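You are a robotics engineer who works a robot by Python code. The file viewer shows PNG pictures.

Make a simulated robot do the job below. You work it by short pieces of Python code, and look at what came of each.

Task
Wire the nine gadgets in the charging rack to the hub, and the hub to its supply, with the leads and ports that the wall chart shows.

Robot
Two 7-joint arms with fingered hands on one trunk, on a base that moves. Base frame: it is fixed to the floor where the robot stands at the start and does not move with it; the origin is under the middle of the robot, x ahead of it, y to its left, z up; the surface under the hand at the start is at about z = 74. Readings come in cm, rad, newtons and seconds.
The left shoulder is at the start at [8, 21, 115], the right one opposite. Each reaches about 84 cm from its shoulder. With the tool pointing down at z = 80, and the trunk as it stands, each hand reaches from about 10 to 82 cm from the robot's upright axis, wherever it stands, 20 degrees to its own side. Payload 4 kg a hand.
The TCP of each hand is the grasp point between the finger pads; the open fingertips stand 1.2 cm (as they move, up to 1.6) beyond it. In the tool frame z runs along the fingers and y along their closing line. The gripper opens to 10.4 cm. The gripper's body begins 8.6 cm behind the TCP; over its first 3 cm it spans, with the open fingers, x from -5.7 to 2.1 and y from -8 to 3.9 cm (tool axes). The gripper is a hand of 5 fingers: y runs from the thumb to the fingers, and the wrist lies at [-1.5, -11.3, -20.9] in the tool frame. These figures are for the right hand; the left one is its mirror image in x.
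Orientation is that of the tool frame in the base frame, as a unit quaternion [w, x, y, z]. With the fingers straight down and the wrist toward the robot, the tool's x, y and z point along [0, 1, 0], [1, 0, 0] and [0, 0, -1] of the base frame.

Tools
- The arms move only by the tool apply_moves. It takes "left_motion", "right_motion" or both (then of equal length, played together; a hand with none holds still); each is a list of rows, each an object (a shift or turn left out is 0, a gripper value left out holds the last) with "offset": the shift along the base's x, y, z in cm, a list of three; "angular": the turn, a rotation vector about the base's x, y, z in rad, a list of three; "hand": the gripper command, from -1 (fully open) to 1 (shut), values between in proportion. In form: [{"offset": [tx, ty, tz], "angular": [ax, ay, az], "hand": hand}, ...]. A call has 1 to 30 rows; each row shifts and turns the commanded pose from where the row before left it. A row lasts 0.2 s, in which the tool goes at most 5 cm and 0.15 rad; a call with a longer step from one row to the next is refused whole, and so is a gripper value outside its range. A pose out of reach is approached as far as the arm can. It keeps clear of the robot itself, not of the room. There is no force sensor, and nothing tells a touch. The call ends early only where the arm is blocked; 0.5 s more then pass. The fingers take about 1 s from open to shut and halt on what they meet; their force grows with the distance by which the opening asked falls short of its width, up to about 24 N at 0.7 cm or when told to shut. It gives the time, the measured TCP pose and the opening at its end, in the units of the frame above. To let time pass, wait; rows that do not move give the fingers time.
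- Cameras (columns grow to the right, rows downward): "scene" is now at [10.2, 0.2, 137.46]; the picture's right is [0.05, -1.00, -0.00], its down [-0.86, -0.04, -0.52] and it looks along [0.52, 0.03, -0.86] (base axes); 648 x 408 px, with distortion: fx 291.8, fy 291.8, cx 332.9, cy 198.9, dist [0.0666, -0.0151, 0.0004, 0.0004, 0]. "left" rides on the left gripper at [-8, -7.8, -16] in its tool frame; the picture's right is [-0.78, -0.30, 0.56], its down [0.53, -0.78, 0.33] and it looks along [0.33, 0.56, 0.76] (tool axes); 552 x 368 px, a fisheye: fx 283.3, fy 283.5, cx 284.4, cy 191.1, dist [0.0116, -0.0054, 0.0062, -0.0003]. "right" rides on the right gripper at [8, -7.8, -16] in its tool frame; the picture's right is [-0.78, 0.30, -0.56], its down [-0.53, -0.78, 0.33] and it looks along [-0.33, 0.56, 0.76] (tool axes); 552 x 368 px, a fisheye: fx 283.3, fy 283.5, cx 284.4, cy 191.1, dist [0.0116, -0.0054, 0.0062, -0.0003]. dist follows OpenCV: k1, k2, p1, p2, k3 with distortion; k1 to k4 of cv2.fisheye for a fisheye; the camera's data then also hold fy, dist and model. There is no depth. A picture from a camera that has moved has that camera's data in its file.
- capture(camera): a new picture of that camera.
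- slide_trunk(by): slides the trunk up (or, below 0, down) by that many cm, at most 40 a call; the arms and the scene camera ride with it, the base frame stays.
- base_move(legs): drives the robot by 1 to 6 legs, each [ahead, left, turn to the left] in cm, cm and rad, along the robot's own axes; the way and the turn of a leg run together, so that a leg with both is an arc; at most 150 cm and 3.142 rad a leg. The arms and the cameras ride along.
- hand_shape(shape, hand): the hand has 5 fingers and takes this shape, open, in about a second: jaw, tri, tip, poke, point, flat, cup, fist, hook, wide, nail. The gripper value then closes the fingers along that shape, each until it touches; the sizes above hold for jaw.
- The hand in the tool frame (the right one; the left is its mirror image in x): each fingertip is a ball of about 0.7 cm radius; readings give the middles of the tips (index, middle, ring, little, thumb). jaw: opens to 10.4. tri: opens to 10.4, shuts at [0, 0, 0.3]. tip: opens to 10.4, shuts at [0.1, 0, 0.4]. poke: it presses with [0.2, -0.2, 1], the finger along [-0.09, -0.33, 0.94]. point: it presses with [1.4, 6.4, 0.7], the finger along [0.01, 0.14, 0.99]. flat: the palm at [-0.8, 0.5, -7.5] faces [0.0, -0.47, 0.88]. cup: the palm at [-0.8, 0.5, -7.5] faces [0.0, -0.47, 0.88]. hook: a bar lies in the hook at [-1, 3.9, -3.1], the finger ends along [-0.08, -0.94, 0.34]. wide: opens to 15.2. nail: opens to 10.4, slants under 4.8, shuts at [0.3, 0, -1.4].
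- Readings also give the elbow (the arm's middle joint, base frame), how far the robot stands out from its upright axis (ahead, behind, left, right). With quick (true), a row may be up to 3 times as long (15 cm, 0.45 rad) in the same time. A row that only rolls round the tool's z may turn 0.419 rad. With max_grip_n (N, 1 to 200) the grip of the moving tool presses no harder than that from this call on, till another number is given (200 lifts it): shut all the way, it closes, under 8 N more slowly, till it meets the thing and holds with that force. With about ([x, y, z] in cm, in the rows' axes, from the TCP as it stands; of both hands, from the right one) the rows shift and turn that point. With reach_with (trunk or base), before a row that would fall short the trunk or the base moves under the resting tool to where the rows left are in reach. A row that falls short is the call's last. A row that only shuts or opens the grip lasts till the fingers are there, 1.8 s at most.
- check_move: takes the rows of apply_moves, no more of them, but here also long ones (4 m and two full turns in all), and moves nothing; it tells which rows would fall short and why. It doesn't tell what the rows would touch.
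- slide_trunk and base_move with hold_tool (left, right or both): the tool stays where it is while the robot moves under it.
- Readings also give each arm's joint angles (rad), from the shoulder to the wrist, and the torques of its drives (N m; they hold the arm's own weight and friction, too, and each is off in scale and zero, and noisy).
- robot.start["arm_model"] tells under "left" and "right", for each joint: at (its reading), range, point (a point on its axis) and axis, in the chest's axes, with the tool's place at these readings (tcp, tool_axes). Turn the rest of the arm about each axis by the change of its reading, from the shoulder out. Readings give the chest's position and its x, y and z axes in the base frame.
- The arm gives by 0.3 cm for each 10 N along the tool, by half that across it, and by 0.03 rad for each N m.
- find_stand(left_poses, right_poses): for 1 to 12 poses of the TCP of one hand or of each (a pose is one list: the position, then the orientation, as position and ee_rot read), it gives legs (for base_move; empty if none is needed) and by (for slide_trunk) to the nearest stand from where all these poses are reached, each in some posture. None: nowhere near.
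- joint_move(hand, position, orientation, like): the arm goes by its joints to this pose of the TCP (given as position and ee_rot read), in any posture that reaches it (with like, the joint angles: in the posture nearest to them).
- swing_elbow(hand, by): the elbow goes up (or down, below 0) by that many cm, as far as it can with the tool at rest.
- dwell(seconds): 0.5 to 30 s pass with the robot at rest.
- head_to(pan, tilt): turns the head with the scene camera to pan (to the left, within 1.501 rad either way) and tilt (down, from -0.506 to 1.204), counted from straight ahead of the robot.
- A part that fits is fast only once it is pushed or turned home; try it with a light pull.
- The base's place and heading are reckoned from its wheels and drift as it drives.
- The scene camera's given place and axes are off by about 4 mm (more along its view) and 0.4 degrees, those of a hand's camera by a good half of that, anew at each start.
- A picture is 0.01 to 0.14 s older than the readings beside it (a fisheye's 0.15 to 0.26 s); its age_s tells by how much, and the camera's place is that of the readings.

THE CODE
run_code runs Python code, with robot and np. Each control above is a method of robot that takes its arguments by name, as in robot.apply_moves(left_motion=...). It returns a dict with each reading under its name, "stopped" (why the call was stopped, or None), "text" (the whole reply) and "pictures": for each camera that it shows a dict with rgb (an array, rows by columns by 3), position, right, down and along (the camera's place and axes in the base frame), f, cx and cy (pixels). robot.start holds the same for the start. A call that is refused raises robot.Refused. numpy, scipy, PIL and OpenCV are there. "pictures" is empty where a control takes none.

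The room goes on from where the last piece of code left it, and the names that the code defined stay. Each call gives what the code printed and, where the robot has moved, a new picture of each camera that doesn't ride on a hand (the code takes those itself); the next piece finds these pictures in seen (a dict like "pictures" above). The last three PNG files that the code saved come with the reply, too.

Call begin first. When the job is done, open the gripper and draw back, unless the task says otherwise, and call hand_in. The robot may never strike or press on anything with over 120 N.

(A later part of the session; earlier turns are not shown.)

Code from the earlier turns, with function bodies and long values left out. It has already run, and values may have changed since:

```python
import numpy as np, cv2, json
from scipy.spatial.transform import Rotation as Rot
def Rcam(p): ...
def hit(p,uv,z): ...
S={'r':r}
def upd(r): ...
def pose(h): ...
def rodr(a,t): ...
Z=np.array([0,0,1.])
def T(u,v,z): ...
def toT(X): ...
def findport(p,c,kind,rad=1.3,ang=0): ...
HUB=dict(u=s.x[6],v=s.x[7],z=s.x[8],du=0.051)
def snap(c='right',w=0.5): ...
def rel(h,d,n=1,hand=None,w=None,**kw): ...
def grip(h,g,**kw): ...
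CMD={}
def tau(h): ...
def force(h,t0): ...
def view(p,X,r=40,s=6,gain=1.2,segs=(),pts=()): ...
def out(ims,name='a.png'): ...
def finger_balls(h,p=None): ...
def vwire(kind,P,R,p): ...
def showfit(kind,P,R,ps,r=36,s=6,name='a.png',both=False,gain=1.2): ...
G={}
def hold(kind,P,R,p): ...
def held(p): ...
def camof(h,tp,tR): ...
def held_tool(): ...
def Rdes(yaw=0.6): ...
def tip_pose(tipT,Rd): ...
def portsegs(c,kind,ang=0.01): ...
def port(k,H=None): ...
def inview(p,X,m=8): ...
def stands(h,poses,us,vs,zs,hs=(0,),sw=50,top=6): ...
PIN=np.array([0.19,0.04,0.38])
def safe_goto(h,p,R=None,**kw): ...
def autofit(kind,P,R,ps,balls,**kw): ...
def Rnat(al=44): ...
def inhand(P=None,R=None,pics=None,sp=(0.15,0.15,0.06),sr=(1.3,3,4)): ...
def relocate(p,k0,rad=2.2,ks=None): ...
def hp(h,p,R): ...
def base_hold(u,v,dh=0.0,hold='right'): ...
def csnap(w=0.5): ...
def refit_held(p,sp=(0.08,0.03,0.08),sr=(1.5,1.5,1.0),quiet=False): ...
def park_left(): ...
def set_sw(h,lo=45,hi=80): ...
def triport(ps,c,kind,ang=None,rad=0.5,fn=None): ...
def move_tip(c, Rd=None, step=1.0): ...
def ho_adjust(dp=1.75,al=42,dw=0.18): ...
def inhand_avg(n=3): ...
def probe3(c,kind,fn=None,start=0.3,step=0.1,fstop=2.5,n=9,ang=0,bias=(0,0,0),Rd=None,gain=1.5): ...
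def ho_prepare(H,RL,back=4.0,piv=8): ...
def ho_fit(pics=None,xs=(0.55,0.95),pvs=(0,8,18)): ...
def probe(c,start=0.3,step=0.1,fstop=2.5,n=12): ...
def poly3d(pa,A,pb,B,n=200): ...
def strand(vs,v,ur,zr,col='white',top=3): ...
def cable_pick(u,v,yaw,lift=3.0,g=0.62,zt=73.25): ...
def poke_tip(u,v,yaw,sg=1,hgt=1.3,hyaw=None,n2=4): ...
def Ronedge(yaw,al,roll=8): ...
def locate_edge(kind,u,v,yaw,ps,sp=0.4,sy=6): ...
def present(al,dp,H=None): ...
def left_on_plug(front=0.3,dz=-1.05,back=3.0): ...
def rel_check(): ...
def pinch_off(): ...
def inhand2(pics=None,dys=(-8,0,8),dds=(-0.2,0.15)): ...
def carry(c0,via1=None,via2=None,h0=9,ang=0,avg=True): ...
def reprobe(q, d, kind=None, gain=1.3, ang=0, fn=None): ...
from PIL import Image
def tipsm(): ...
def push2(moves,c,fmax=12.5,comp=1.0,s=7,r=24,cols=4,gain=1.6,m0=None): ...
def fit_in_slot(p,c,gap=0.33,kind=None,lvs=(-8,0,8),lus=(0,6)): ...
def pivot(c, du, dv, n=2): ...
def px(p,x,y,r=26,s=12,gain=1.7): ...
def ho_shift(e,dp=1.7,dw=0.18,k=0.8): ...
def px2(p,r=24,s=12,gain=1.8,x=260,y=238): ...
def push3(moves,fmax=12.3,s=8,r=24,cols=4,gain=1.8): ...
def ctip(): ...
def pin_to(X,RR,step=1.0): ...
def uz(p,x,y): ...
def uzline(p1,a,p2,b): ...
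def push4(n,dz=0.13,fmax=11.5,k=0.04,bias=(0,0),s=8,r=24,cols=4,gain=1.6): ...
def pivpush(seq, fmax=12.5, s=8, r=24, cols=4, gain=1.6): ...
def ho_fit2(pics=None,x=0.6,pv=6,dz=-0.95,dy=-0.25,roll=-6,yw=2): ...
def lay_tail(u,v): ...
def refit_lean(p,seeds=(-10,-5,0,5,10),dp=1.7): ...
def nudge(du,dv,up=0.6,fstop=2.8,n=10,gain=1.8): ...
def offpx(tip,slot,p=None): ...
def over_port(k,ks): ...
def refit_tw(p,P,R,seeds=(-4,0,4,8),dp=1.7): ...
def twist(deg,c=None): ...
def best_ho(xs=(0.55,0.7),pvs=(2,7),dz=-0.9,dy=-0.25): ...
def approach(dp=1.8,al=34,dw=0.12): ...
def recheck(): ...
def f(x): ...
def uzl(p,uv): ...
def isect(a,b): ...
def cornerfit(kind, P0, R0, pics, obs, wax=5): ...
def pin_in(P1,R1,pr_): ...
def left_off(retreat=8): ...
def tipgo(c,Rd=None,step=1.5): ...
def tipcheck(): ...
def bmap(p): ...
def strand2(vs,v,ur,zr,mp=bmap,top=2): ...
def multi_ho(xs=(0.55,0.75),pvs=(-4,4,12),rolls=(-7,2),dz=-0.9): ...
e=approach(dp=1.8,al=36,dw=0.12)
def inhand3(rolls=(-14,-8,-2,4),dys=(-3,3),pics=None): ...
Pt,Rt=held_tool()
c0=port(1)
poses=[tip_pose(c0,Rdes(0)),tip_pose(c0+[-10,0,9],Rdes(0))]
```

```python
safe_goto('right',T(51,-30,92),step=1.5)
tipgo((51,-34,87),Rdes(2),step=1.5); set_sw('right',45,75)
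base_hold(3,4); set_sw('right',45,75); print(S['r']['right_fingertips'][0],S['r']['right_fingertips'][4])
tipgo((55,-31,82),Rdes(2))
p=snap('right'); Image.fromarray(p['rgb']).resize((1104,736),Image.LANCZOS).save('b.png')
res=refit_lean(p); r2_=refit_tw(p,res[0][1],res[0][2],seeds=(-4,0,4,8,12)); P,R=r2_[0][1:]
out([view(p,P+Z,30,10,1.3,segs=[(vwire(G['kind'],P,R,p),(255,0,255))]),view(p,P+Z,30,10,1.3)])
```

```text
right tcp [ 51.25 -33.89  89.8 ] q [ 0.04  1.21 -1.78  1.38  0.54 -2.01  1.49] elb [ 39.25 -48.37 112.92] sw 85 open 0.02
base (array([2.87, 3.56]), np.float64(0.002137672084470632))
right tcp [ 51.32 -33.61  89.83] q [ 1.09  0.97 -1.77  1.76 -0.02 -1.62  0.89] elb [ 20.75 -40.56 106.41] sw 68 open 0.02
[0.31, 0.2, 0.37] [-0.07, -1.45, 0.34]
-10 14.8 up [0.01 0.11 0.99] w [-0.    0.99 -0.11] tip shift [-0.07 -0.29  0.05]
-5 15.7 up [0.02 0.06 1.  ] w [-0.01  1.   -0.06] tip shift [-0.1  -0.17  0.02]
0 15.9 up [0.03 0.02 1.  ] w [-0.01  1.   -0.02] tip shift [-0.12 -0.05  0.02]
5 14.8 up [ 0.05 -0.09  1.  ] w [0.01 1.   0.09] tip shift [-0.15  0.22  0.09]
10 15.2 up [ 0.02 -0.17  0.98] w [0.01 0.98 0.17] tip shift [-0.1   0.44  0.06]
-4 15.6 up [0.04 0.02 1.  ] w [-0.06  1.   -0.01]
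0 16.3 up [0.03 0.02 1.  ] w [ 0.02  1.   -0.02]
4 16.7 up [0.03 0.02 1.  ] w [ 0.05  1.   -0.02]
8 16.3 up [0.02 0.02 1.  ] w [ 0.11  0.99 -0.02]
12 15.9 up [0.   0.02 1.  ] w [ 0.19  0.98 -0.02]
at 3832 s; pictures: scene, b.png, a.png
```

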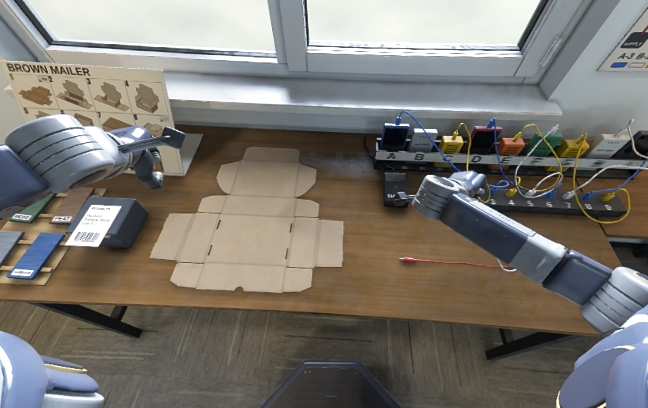

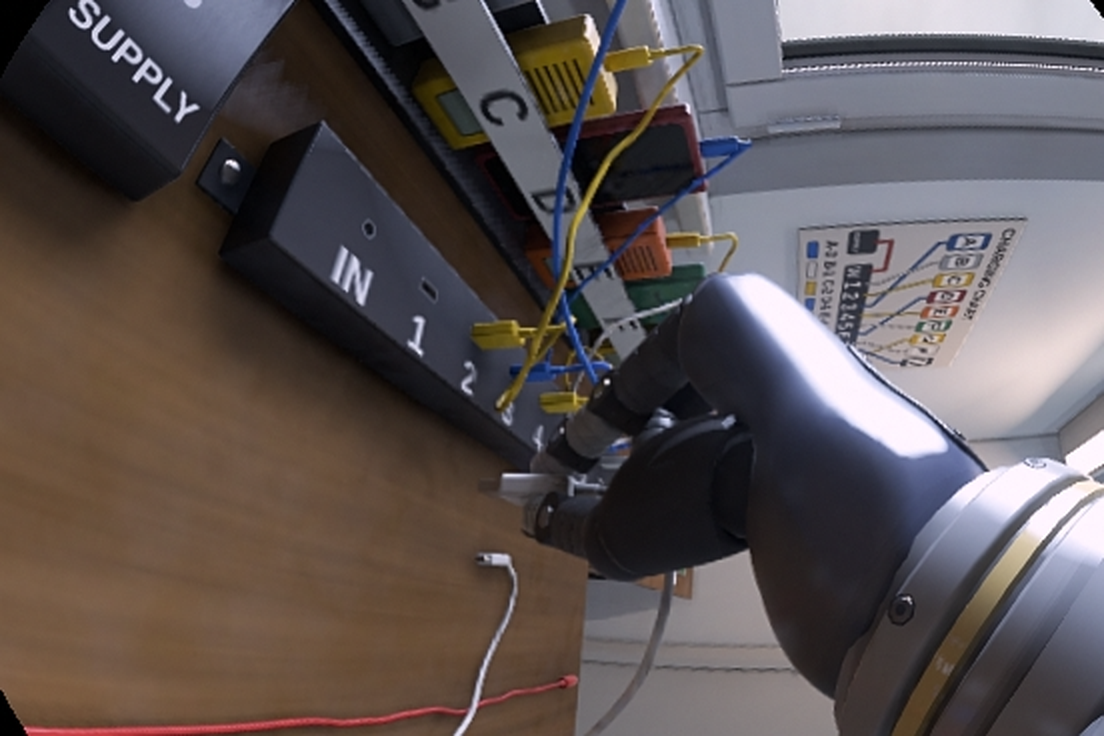

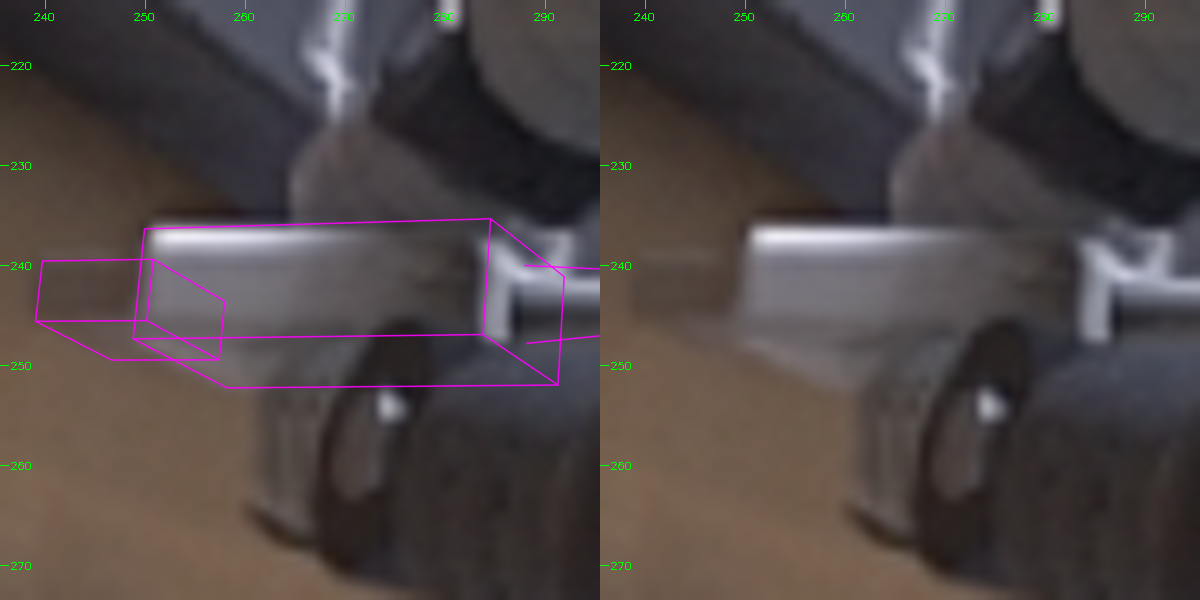

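```python
R=R@rodr(np.array([0,1.,0]),np.radians(-1.2)); hold(G['kind'],P,R,p); refit_held(p,sp=(0.06,0.02,0.08),sr=(0.3,1,0.3))
relocate(p,1,rad=2.0,ks=[0,1]); c0=port(1); print(c0)
ps_=[move_tip(c0+[-6,0.5,2.5],Rdes(-1.6))]; upd(robot.dwell(seconds=0.5)); t0=tau('right')
for d in ((-4.5,0,2.0),(-3,0,2.0),(-1.5,0,2.0),(0,0,2.2)):
    ps_.append(move_tip(c0+d,step=1.0)); print(d,force('right',t0))
X=triport(ps_,np.array(c0),'A',HUB['ang'],0.4,findport); c=X
p=ps_[-1]; Image.fromarray(p['rgb']).resize((1104,736),Image.LANCZOS).save('b.png'); P,R=held(p)
out([view(q,T(*X),20,6,1.5,segs=[(portsegs(X,'A',HUB['ang']),(0,255,0))]) for q in ps_[1:]]+[view(p,P,24,5,1.3,segs=[(vwire(G['kind'],P,R,p),(255,0,255))])])
print(S['r']['right_fingertips'][0],S['r']['right_fingertips'][4])
```

```text
autofit shift [-0.    0.    0.03] rot [-0.    0.37 -0.  ] ax 0.00 score 16.5
coarse [-2.    0.66  0.  ] 4.3
hub shift [ 0.02 -0.07 -0.04] ang -3.26 {0: 11.0, 1: 11.0}
[ 62.49 -31.23  77.15]
(-4.5, 0, 2.0) [ 0.15 -0.21 -0.44]
(-3, 0, 2.0) [ 0.12 -0.1  -0.39]
(-1.5, 0, 2.0) [-0.26  0.21 -0.54]
(0, 0, 2.2) [-0.58  0.47 -0.22]
tri [ 62.37 -31.01  77.33] d [-0.11  0.23  0.18] res [0.096, 0.083, 0.092, 0.064, 0.113] sc [16, 22, 21, 18, 21]
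[0.31, 0.2, 0.37] [-0.07, -1.45, 0.34]
at 3842 s; pictures: scene, b.png, a.png
```

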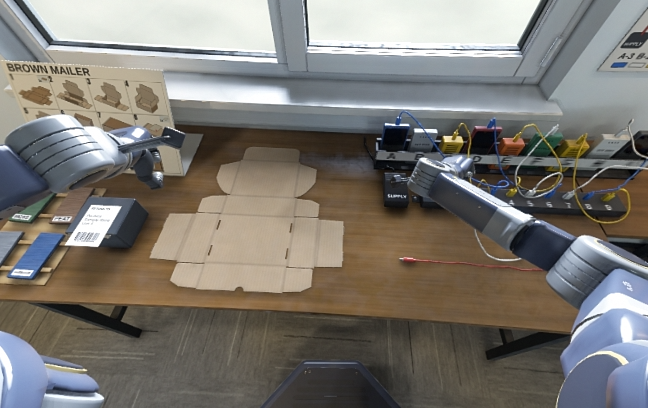

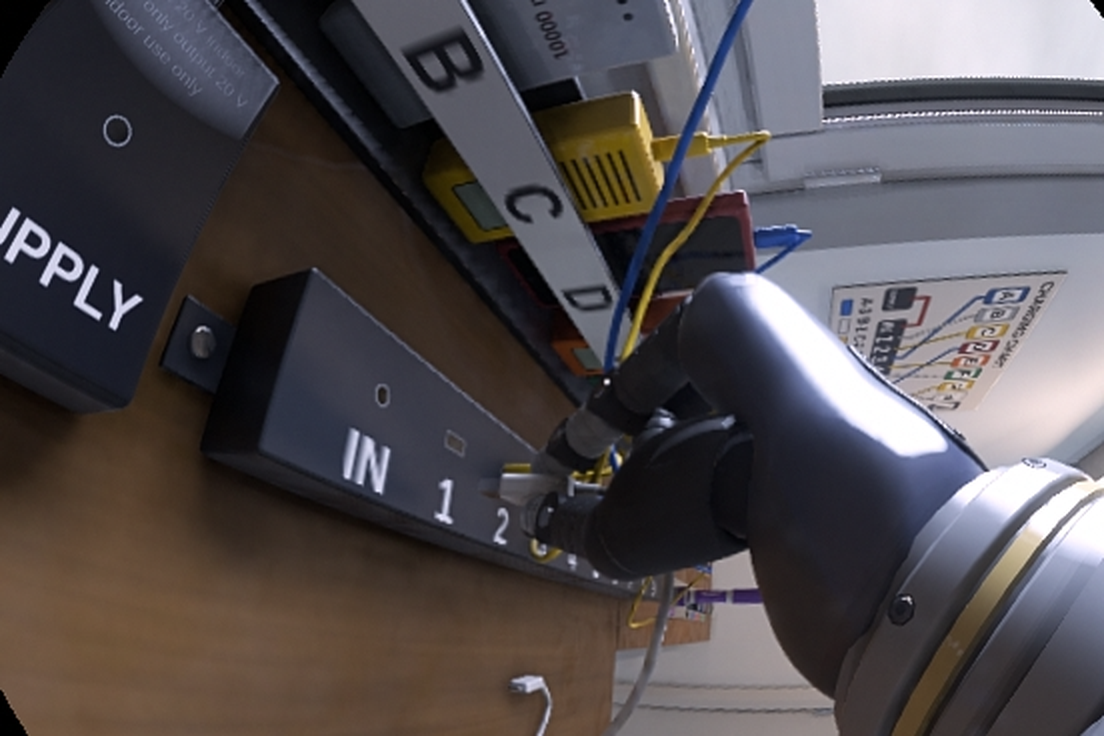

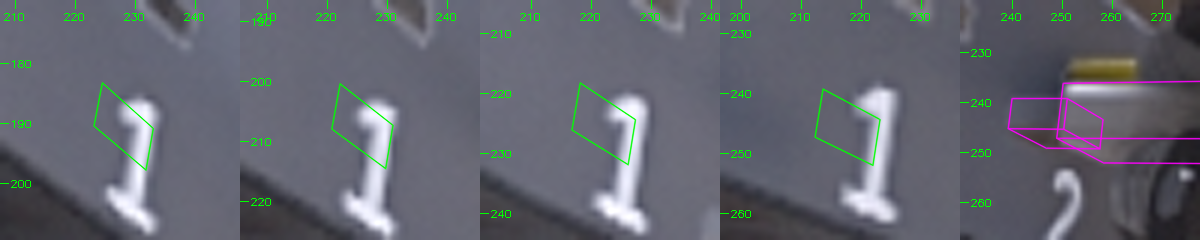

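```python
a=toT(hit(p,(227.5,221),77.2)[0]); b=toT(hit(p,(191,197.5),77.2)[0]); print(a,b)
HUB['ang']=np.radians(-1.7); HUB['c']=HUB['c']+(a-port(1)); print(port(1),port(0))
X=triport(ps_,port(1),'A',HUB['ang'],0.4,findport); HUB['c']=HUB['c']+(X-port(1)); c0=X
for d in ((-1,0,2.0),(0,0,2.2)):
    ps_.append(move_tip(c0+d,Rdes(-1.6),step=1.0)); print(d,force('right',t0))
X=triport(ps_,np.array(c0),'A',HUB['ang'],0.3,findport); c=X
p=ps_[-1]; P,R=held(p)
out([view(q,T(*X),20,6,1.5,segs=[(portsegs(X,'A',HUB['ang']),(0,255,0))]) for q in ps_[-4:]]+[view(p,P,24,5,1.3,segs=[(vwire(G['kind'],P,R,p),(255,0,255))])])
```

```text
[ 64.72 -32.12  77.2 ] [ 64.87 -27.09  77.2 ]
[ 64.72 -32.12  77.2 ] [ 64.87 -27.13  77.2 ]
tri [ 64.55 -31.84  77.26] d [-0.17  0.28  0.06] res [0.058, 0.07, 0.096, 0.061, 0.104] sc [16, 20, 22, 24, 18]
(-1, 0, 2.0) [-0.86  0.57 -0.23]
(0, 0, 2.2) [-0.82  0.91 -0.17]
tri [ 64.54 -31.84  77.28] d [-0.01  0.01  0.02] res [0.051, 0.078, 0.108, 0.051, 0.1, 0.041, 0.022] sc [16, 20, 22, 24, 18, 22, 27]
at 3845 s; pictures: scene, a.png
```

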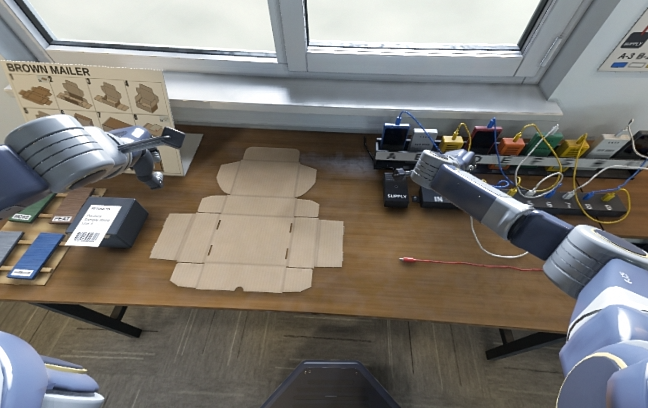

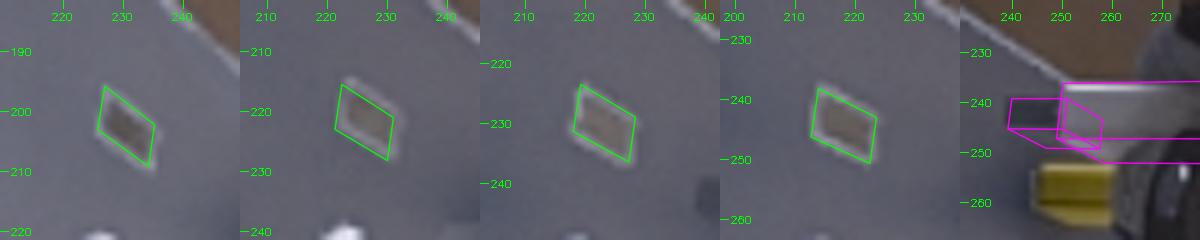

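```python
s0=toT(hit(ps_[4],(59,65.5),77.6)[0]); print(s0)
try:
    SUP=triport([q for q in ps_ if inview(q,T(*s0),12)[0]],s0,'O',0,1.0,findport); print('supply',SUP,'rel to port0',SUP-port(0))
except Exception as e_: print(e_)
q=probe3(c,'A',fn=findport,Rd=Rdes(-1.6),ang=HUB['ang']); print(q)
```

```text
[ 66.5  -15.24  77.6 ]
tri [ 66.82 -15.31  76.97] d [ 0.32 -0.07 -0.63] res [0.111, 0.019, 0.079, 0.069, 0.096] sc [27, 68, 77, 80, 82]
supply [ 66.82 -15.31  76.97] rel to port0 [ 2.12 11.54 -0.29]
pic-CMD sd [0.02 0.07 0.09] local [ 0.11 -0.18  0.  ] 19 tilt [-0. -0. -1.]
[[ 0.2   0.1   0.   -0.1  -0.2 ]
 [ 0.63  0.63  0.39  1.8   3.55]]
[ 64.57 -32.07  77.21]
at 3858 s; pictures: scene, a.png
```

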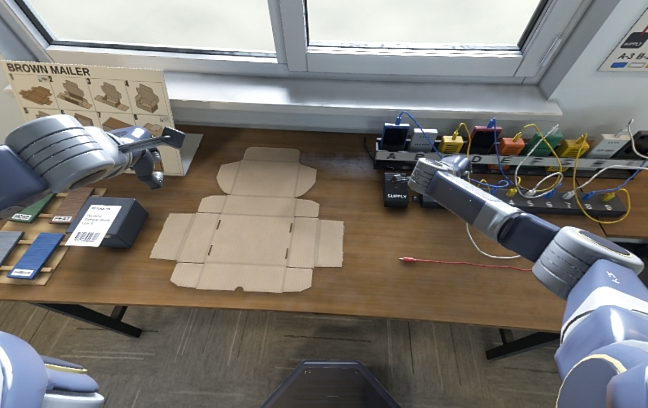

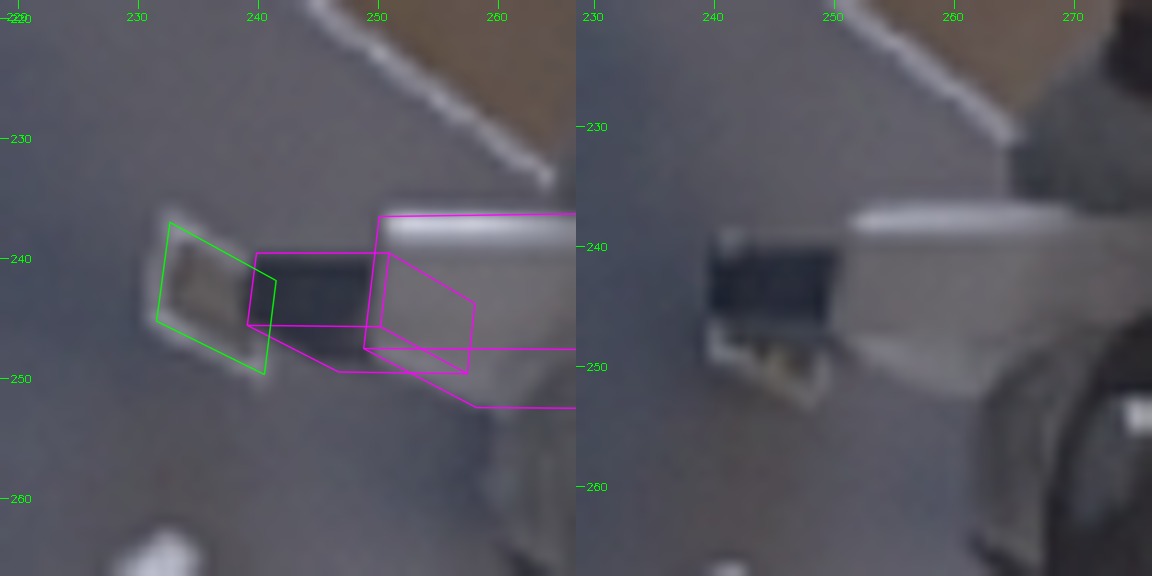

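```python
d=offpx((243.7,244.3),(245.0,246.4))
nudge(d[0],d[1],up=0.6)
```

```text
slot-tip [-0.11 -0.23  0.  ]
[[ 0.35  0.25  0.15  0.05]
 [-0.01  0.35  0.41  3.48]] [-0.74  1.26  3.48]
at 3865 s; pictures: scene, a.png
```

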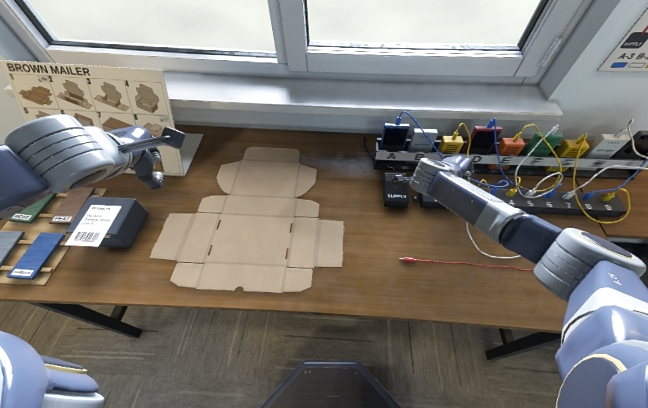

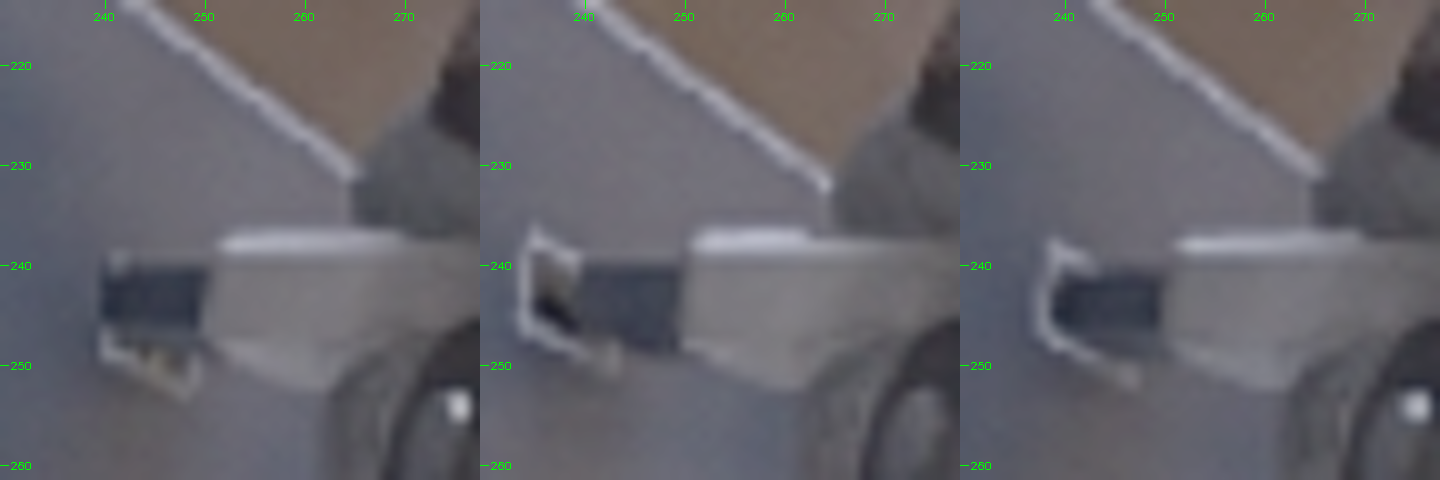

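```python
d=offpx((243.7,245.0),(242.7,244.5))
nudge(d[0]-0.02,d[1]+0.02,up=0.6)
```

```text
slot-tip [0.   0.16 0.  ]
[[ 0.35  0.25  0.15  0.05 -0.05]
 [ 0.4   0.57  0.96  0.97  2.89]] [0.34 0.68 2.89]
at 3872 s; pictures: scene, a.png
```

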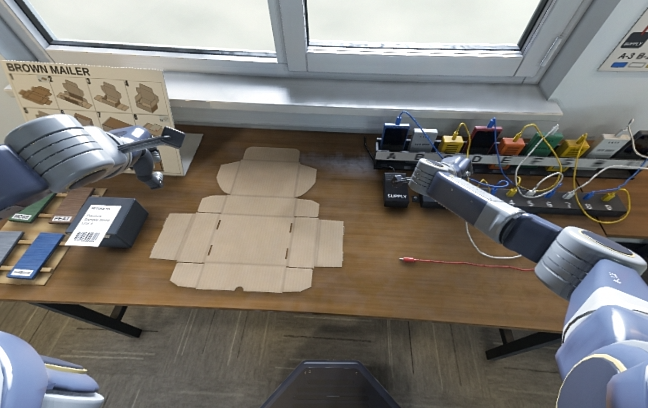

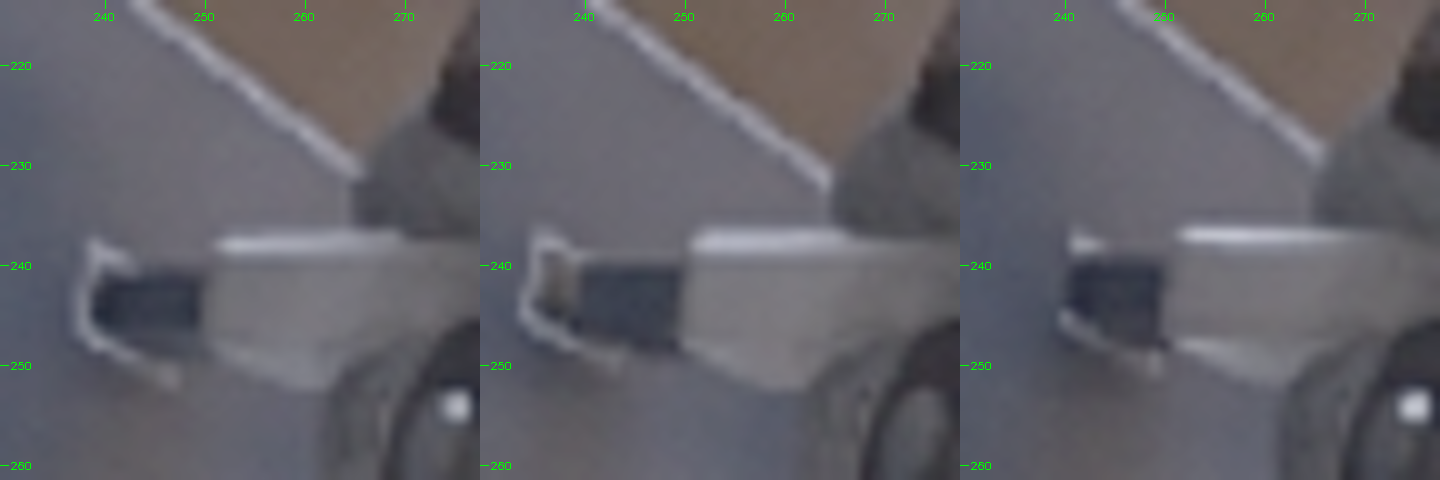

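```python
push3([(0.02,-0.05,-0.08),(0,-0.03,-0.1),(0,0,-0.1),(0,0,-0.1)],fmax=7)
```

```text
[[ 0.3 -0.3 -0.4  0.5]
 [ 0.8  1.   0.9  0.8]
 [ 2.6  4.4  4.8  5.2]] thumb [-0.14, -1.3, 0.41] idx [0.3, 0.33, 0.41]
at 3876 s; pictures: scene, a.png
```

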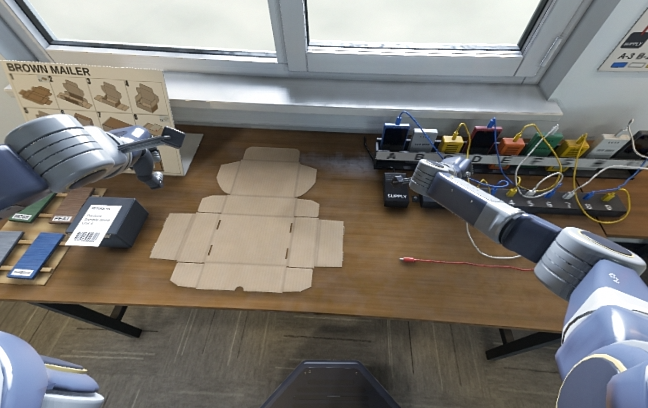

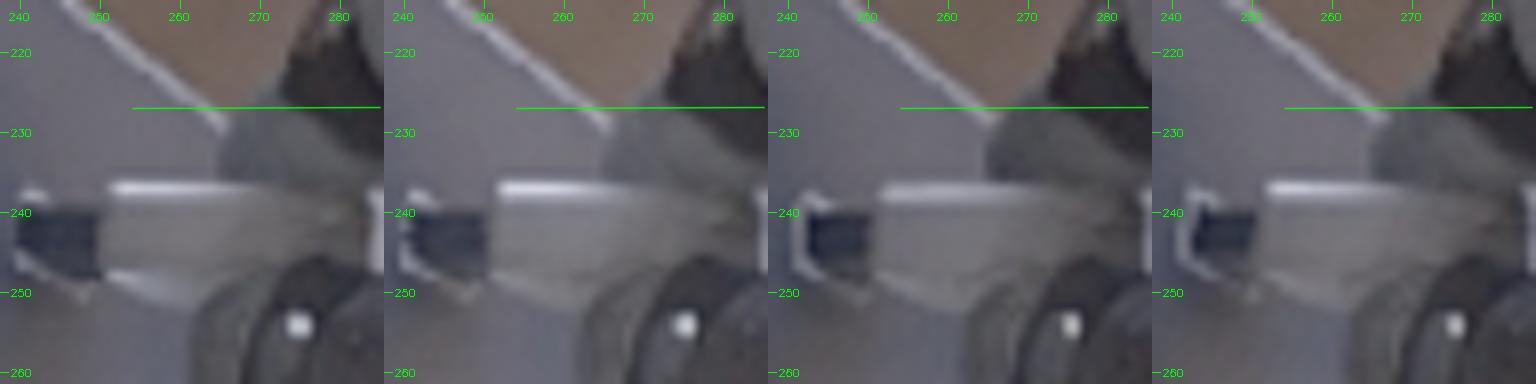

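```python
pivpush([(-0.2,0.5,0.12),(-0.3,0.5,0.12),(-0.3,0.5,0.12),(-0.3,0.5,0.12),(-0.3,0.5,0.12),(-0.3,0.5,0.1)],fmax=11.3)
```

```text
[[-0.4 -0.2  0.7  0.2  1.3  0.7]
 [ 1.6  1.4  1.5  1.7  1.3  2.2]
 [ 6.9  7.7  7.7  9.8 10.3 12.7]] thumb [-0.38, -1.31, 0.39] idx [0.3, 0.4, 0.43]
at 3883 s; pictures: scene, a.png
```

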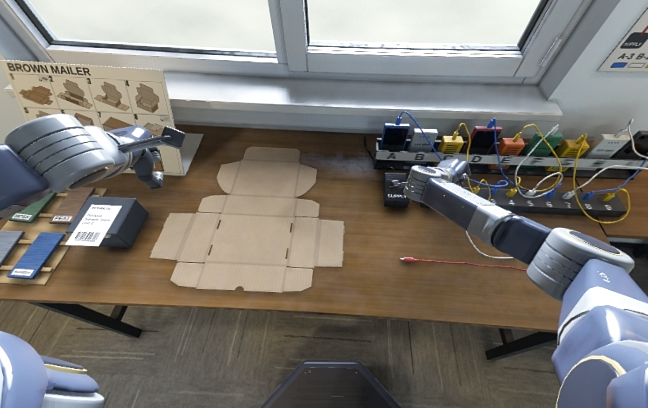

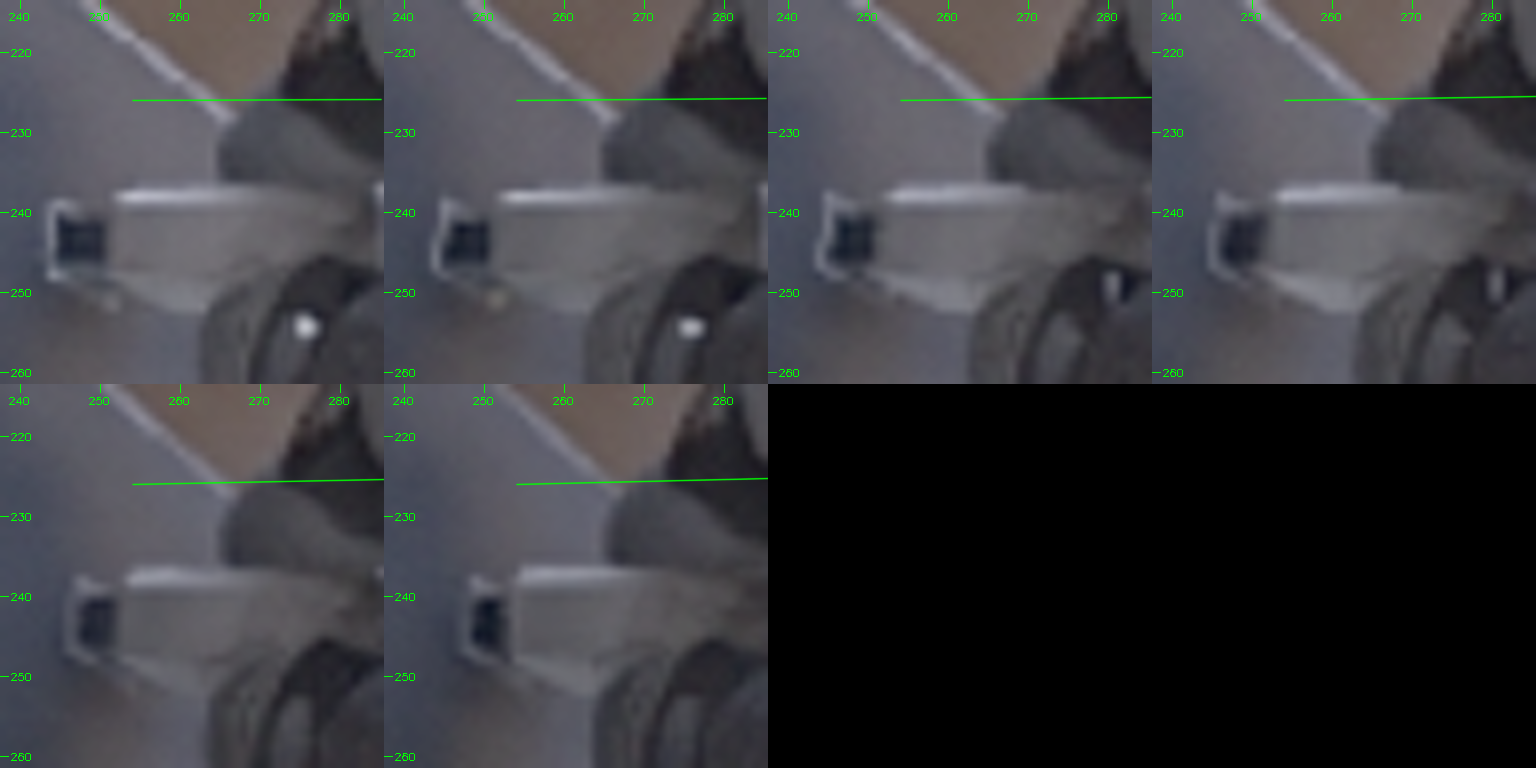

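```python
push3([(0.03,0.08,0),(0.03,0.08,-0.04),(0.02,0.06,-0.06),(0,0.05,-0.08)],fmax=13.2)
```

```text
[[ 0.9  0.8  0.8  0.8]
 [ 1.4  1.6  1.6  1.3]
 [11.5 11.6 12.3 11.2]] thumb [-0.45, -1.12, 0.34] idx [0.3, 0.4, 0.43]
at 3886 s; pictures: scene, a.png
```

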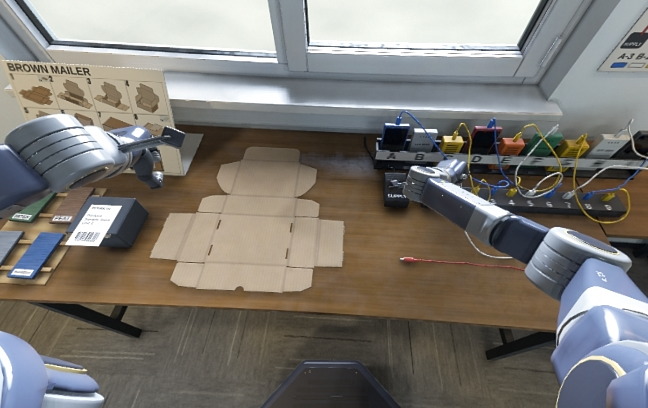

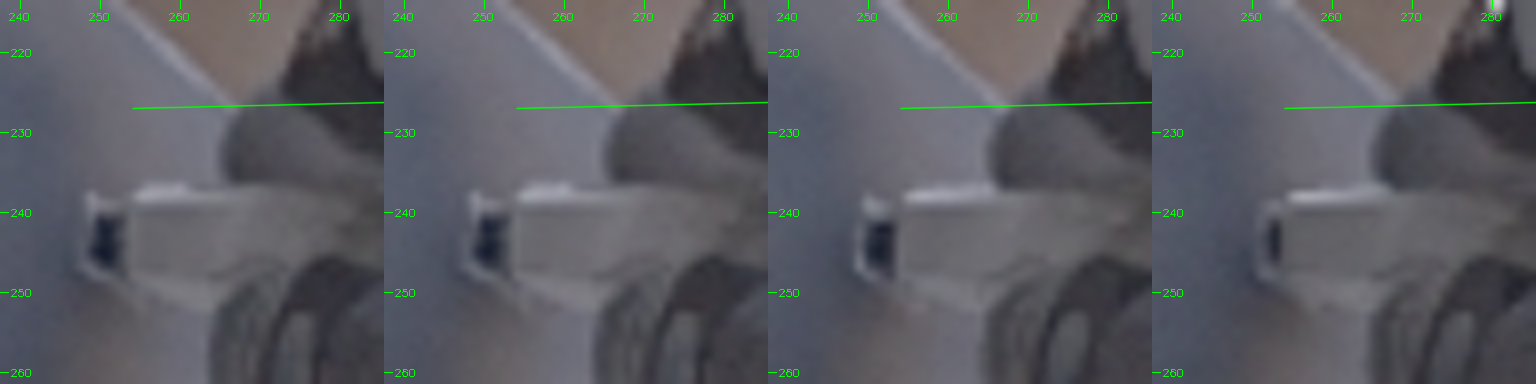

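```python
push3([(0.02,0.05,-0.07),(0.0,0.04,-0.08),(0.0,0.03,-0.08),(0,0.0,-0.08)],fmax=13.0)
```

```text
[[ 0.8 -0.1  0.5  0.4]
 [ 1.   0.9  0.1  0.2]
 [11.3 11.8 11.4 12.3]] thumb [-0.45, -1.27, 0.34] idx [0.3, 0.4, 0.43]
at 3890 s; pictures: scene, a.png
```

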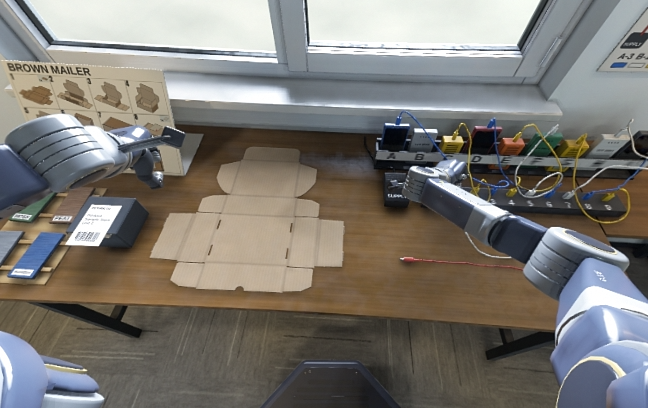

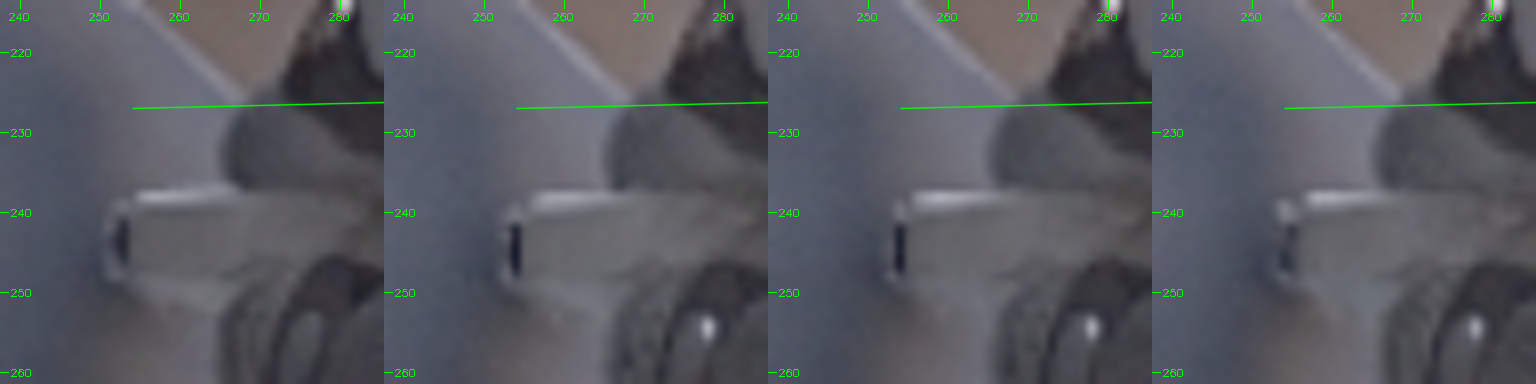

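```python
pivpush([(-0.2,1.2,0.03),(-0.2,1.2,0.05),(-0.2,1.0,0.06),(0,0.8,0.07)],fmax=13.3,gain=1.9)
```

```text
[[ 0.5 -0.  -0.6 -0.1]
 [-0.8 -0.1 -0.2 -0.8]
 [10.7 12.4 10.9 11.6]] thumb [-0.59, -0.98, 0.32] idx [0.35, 0.57, 0.52]
at 3894 s; pictures: scene, a.png
```

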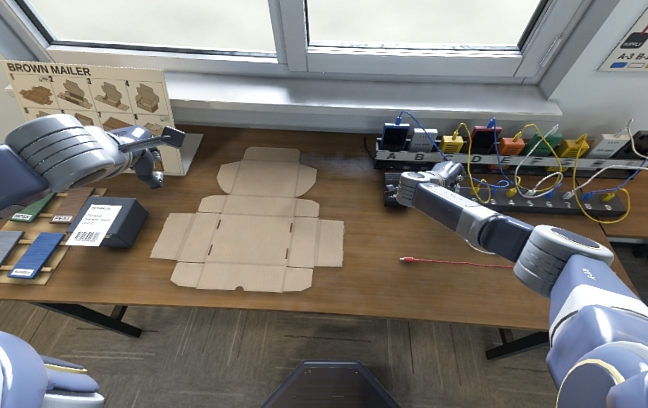

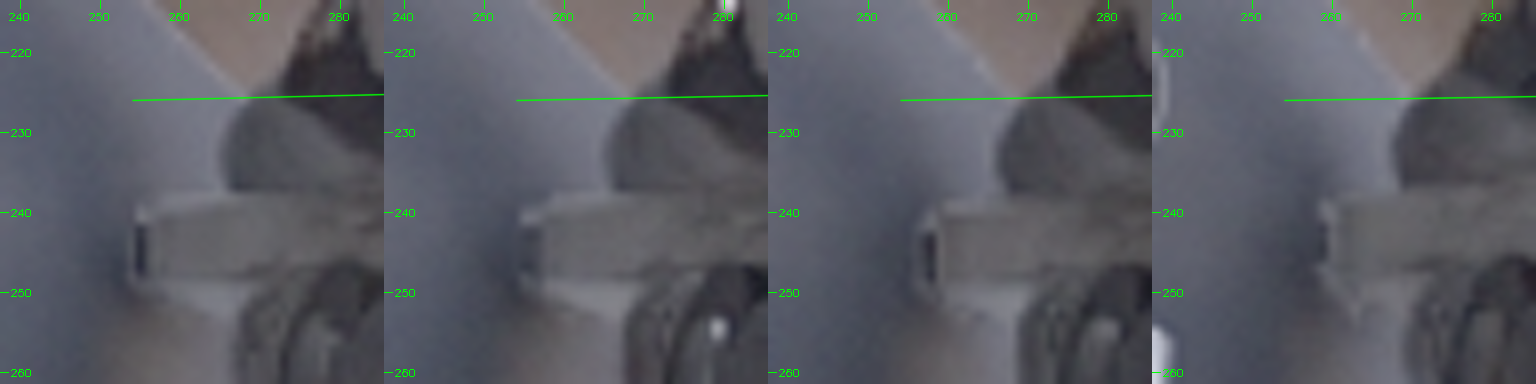

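```python
log=[]
for i in range(9):
    rel('right',(0,0,0.2)); upd(robot.dwell(seconds=0.5)); f=force('right',S['t0']); log.append(np.round(f,1))
    if f[2]<1.5: break
print(log)
grip('right',0.55,max_grip_n=200); p=csnap(); out([px(p,270,240,40,10,1.7)])
```

```text
[array([-0.5,  0.4,  9.3]), array([ 0.3, -1. ,  5.7]), array([ 0.1, -0.2,  3.9]), array([ 0.5, -0.8,  0.6])]
at 3900 s; pictures: scene, a.png
```

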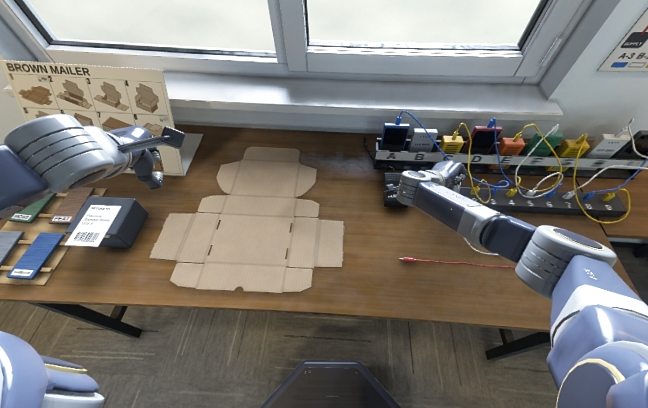

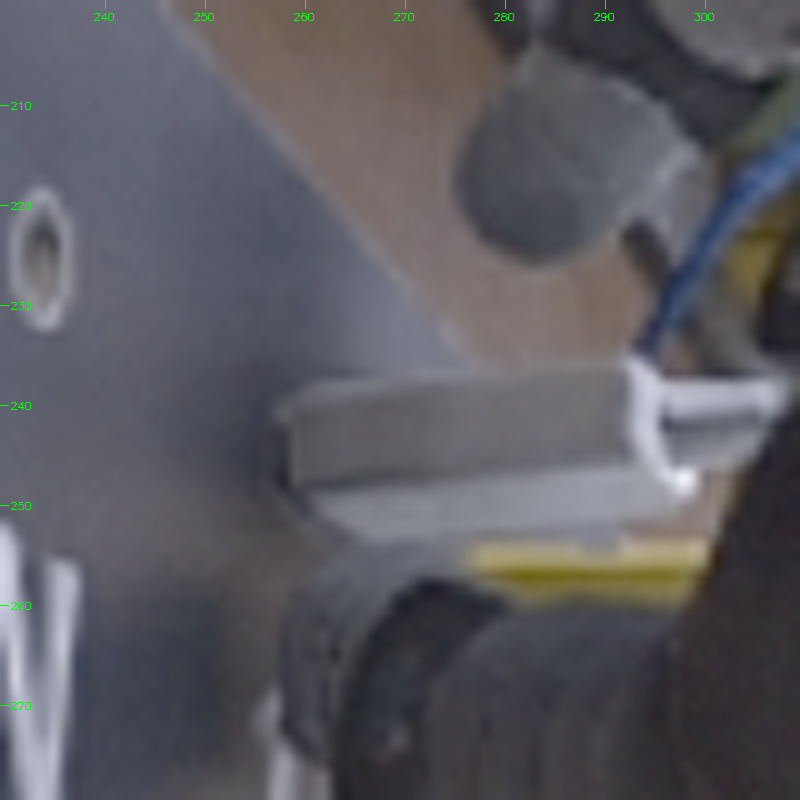

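```python
p=snap('right'); res=fit_in_slot(p,c,gap=0.2,lvs=(-3,3),lus=(0,))
P,R=res[0][1:]; out([view(p,P+Z,30,10,1.6,segs=[(vwire('A',P,R,p),(255,0,255)),(portsegs(port(0),'O',0),(0,255,0))])])
tp,tR=pose('right'); print('PIN now',toT(tp+tR@PIN),'cmd',toT(CMD['right'][0]+CMD['right'][1]@PIN)); RR=Rdes(-1.6)@Rnat(36).T
print('turn',np.degrees(toT(Rot.from_matrix(RR@CMD['right'][1].T).as_rotvec())), S['r']['right_fingertips'][0],S['r']['right_fingertips'][4])
q0,sc=findport(p,port(0),'O',0.6,0); print(q0,sc,q0-port(0))
```

```text
-3 0 10.3 [0.06 0.03 0.14] up [ 0.02 -0.01  1.  ] w [-0.01  1.    0.01]
3 0 10.6 [0.03 0.03 0.18] up [-0.    0.08  1.  ] w [ 0.04  1.   -0.08]
PIN now [ 64.94 -31.53  78.46] cmd [ 64.83 -31.49  78.59]
turn [7.55 5.59 9.16] [0.03, 1.94, 0.34] [-0.11, -1.98, 0.33]
[ 64.72 -26.85  77.26] 30.53794288635254 [ 0.02 -0.01  0.  ]
at 3900 s; pictures: scene, a.png
```

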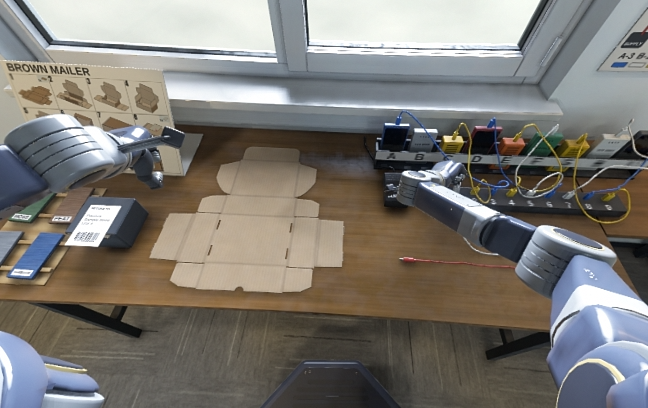

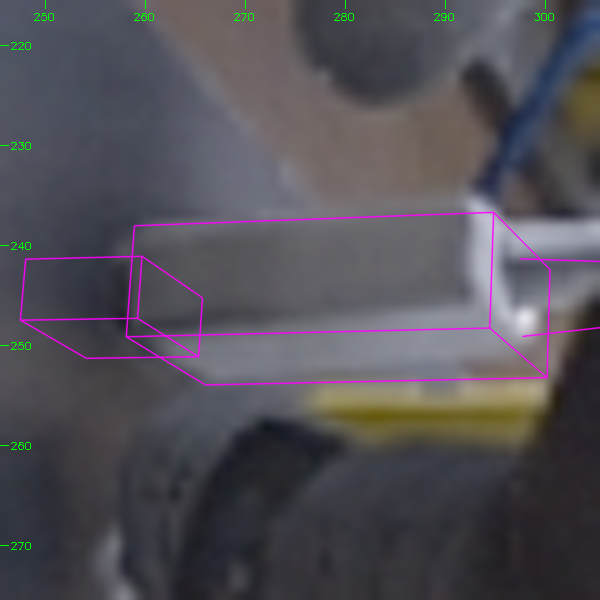

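```python
S['al']=36; pin_to((64.58,-31.92,79.15),RR,step=0.4); p=csnap()
print('PIN',toT(pose('right')[0]+pose('right')[1]@PIN))
out([px(p,270,240,40,10,1.7)])
```

```text
PIN [ 64.54 -31.95  79.17]
at 3902 s; pictures: scene, a.png
```

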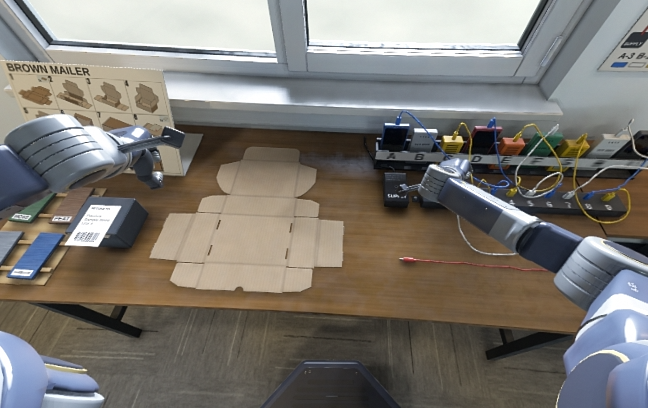

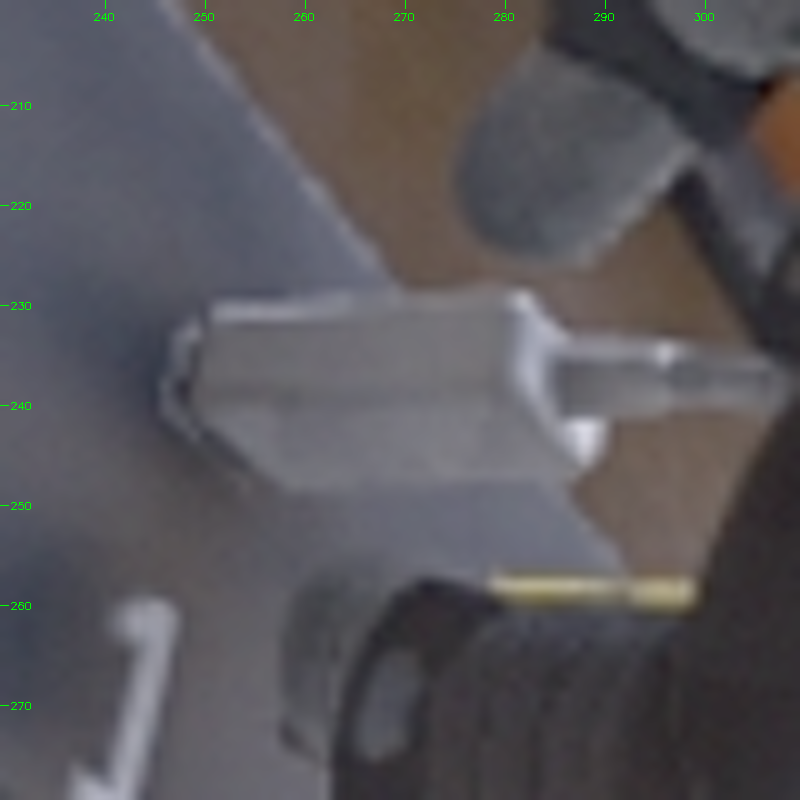

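```python
rel('right',(0,0,-0.22)); upd(robot.dwell(seconds=0.5)); S['t0']=tau('right')
print(grip('right',1.0,max_grip_n=11),S['r']['right_fingertips'][0],S['r']['right_fingertips'][4]); p=csnap(); print(force('right',S['t0']))
hold('A',T(64.55,-31.85,77.43),Rdes(-1.6),p)
out([px(p,270,240,40,10,1.7)],'b.png')
```

```text
0.0 [0.08, 0.81, 0.43] [-0.25, -1.0, 0.42]
[-0.04  1.63 -3.36]
at 3908 s; pictures: scene, b.png
```

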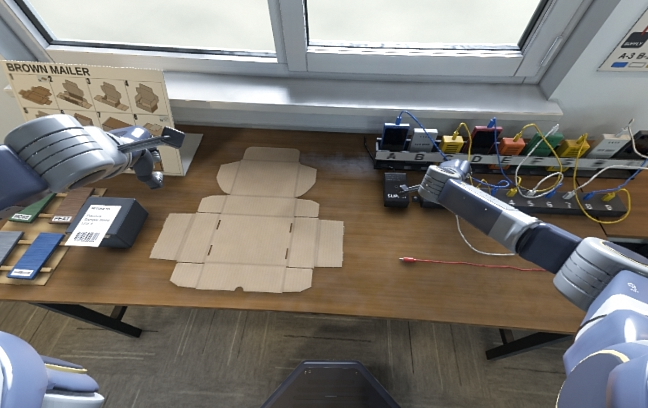

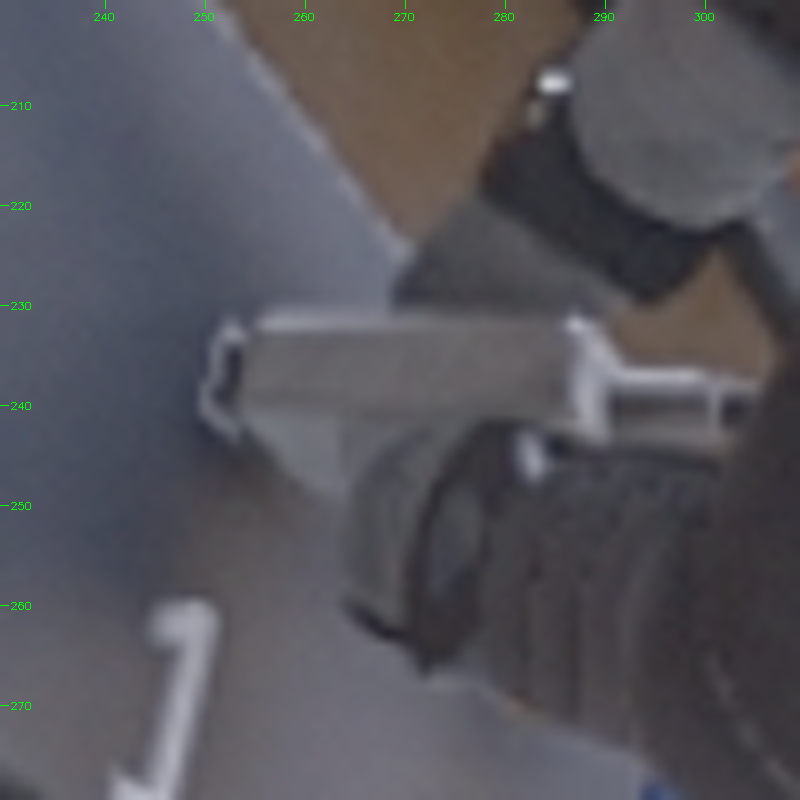

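```python
push3([(0,0.06,-0.25),(0,0.05,-0.2),(0,0.04,-0.2),(0,0.03,-0.15),(0,0.03,-0.15),(0,0.02,-0.12),(0,0.02,-0.12),(0,0,-0.1)],fmax=11.0)
```

```text
[[-0.1 -0.2 -0.5 -0.6 -0.6 -0.4 -1.8]
 [ 0.7  0.8  1.   1.3  0.5  0.4 -0.8]
 [ 0.6  2.5  5.7  8.4  9.6 10.2 12.8]] thumb [-0.25, -0.92, 0.23] idx [0.08, 0.81, 0.43]
at 3916 s; pictures: scene, a.png
```

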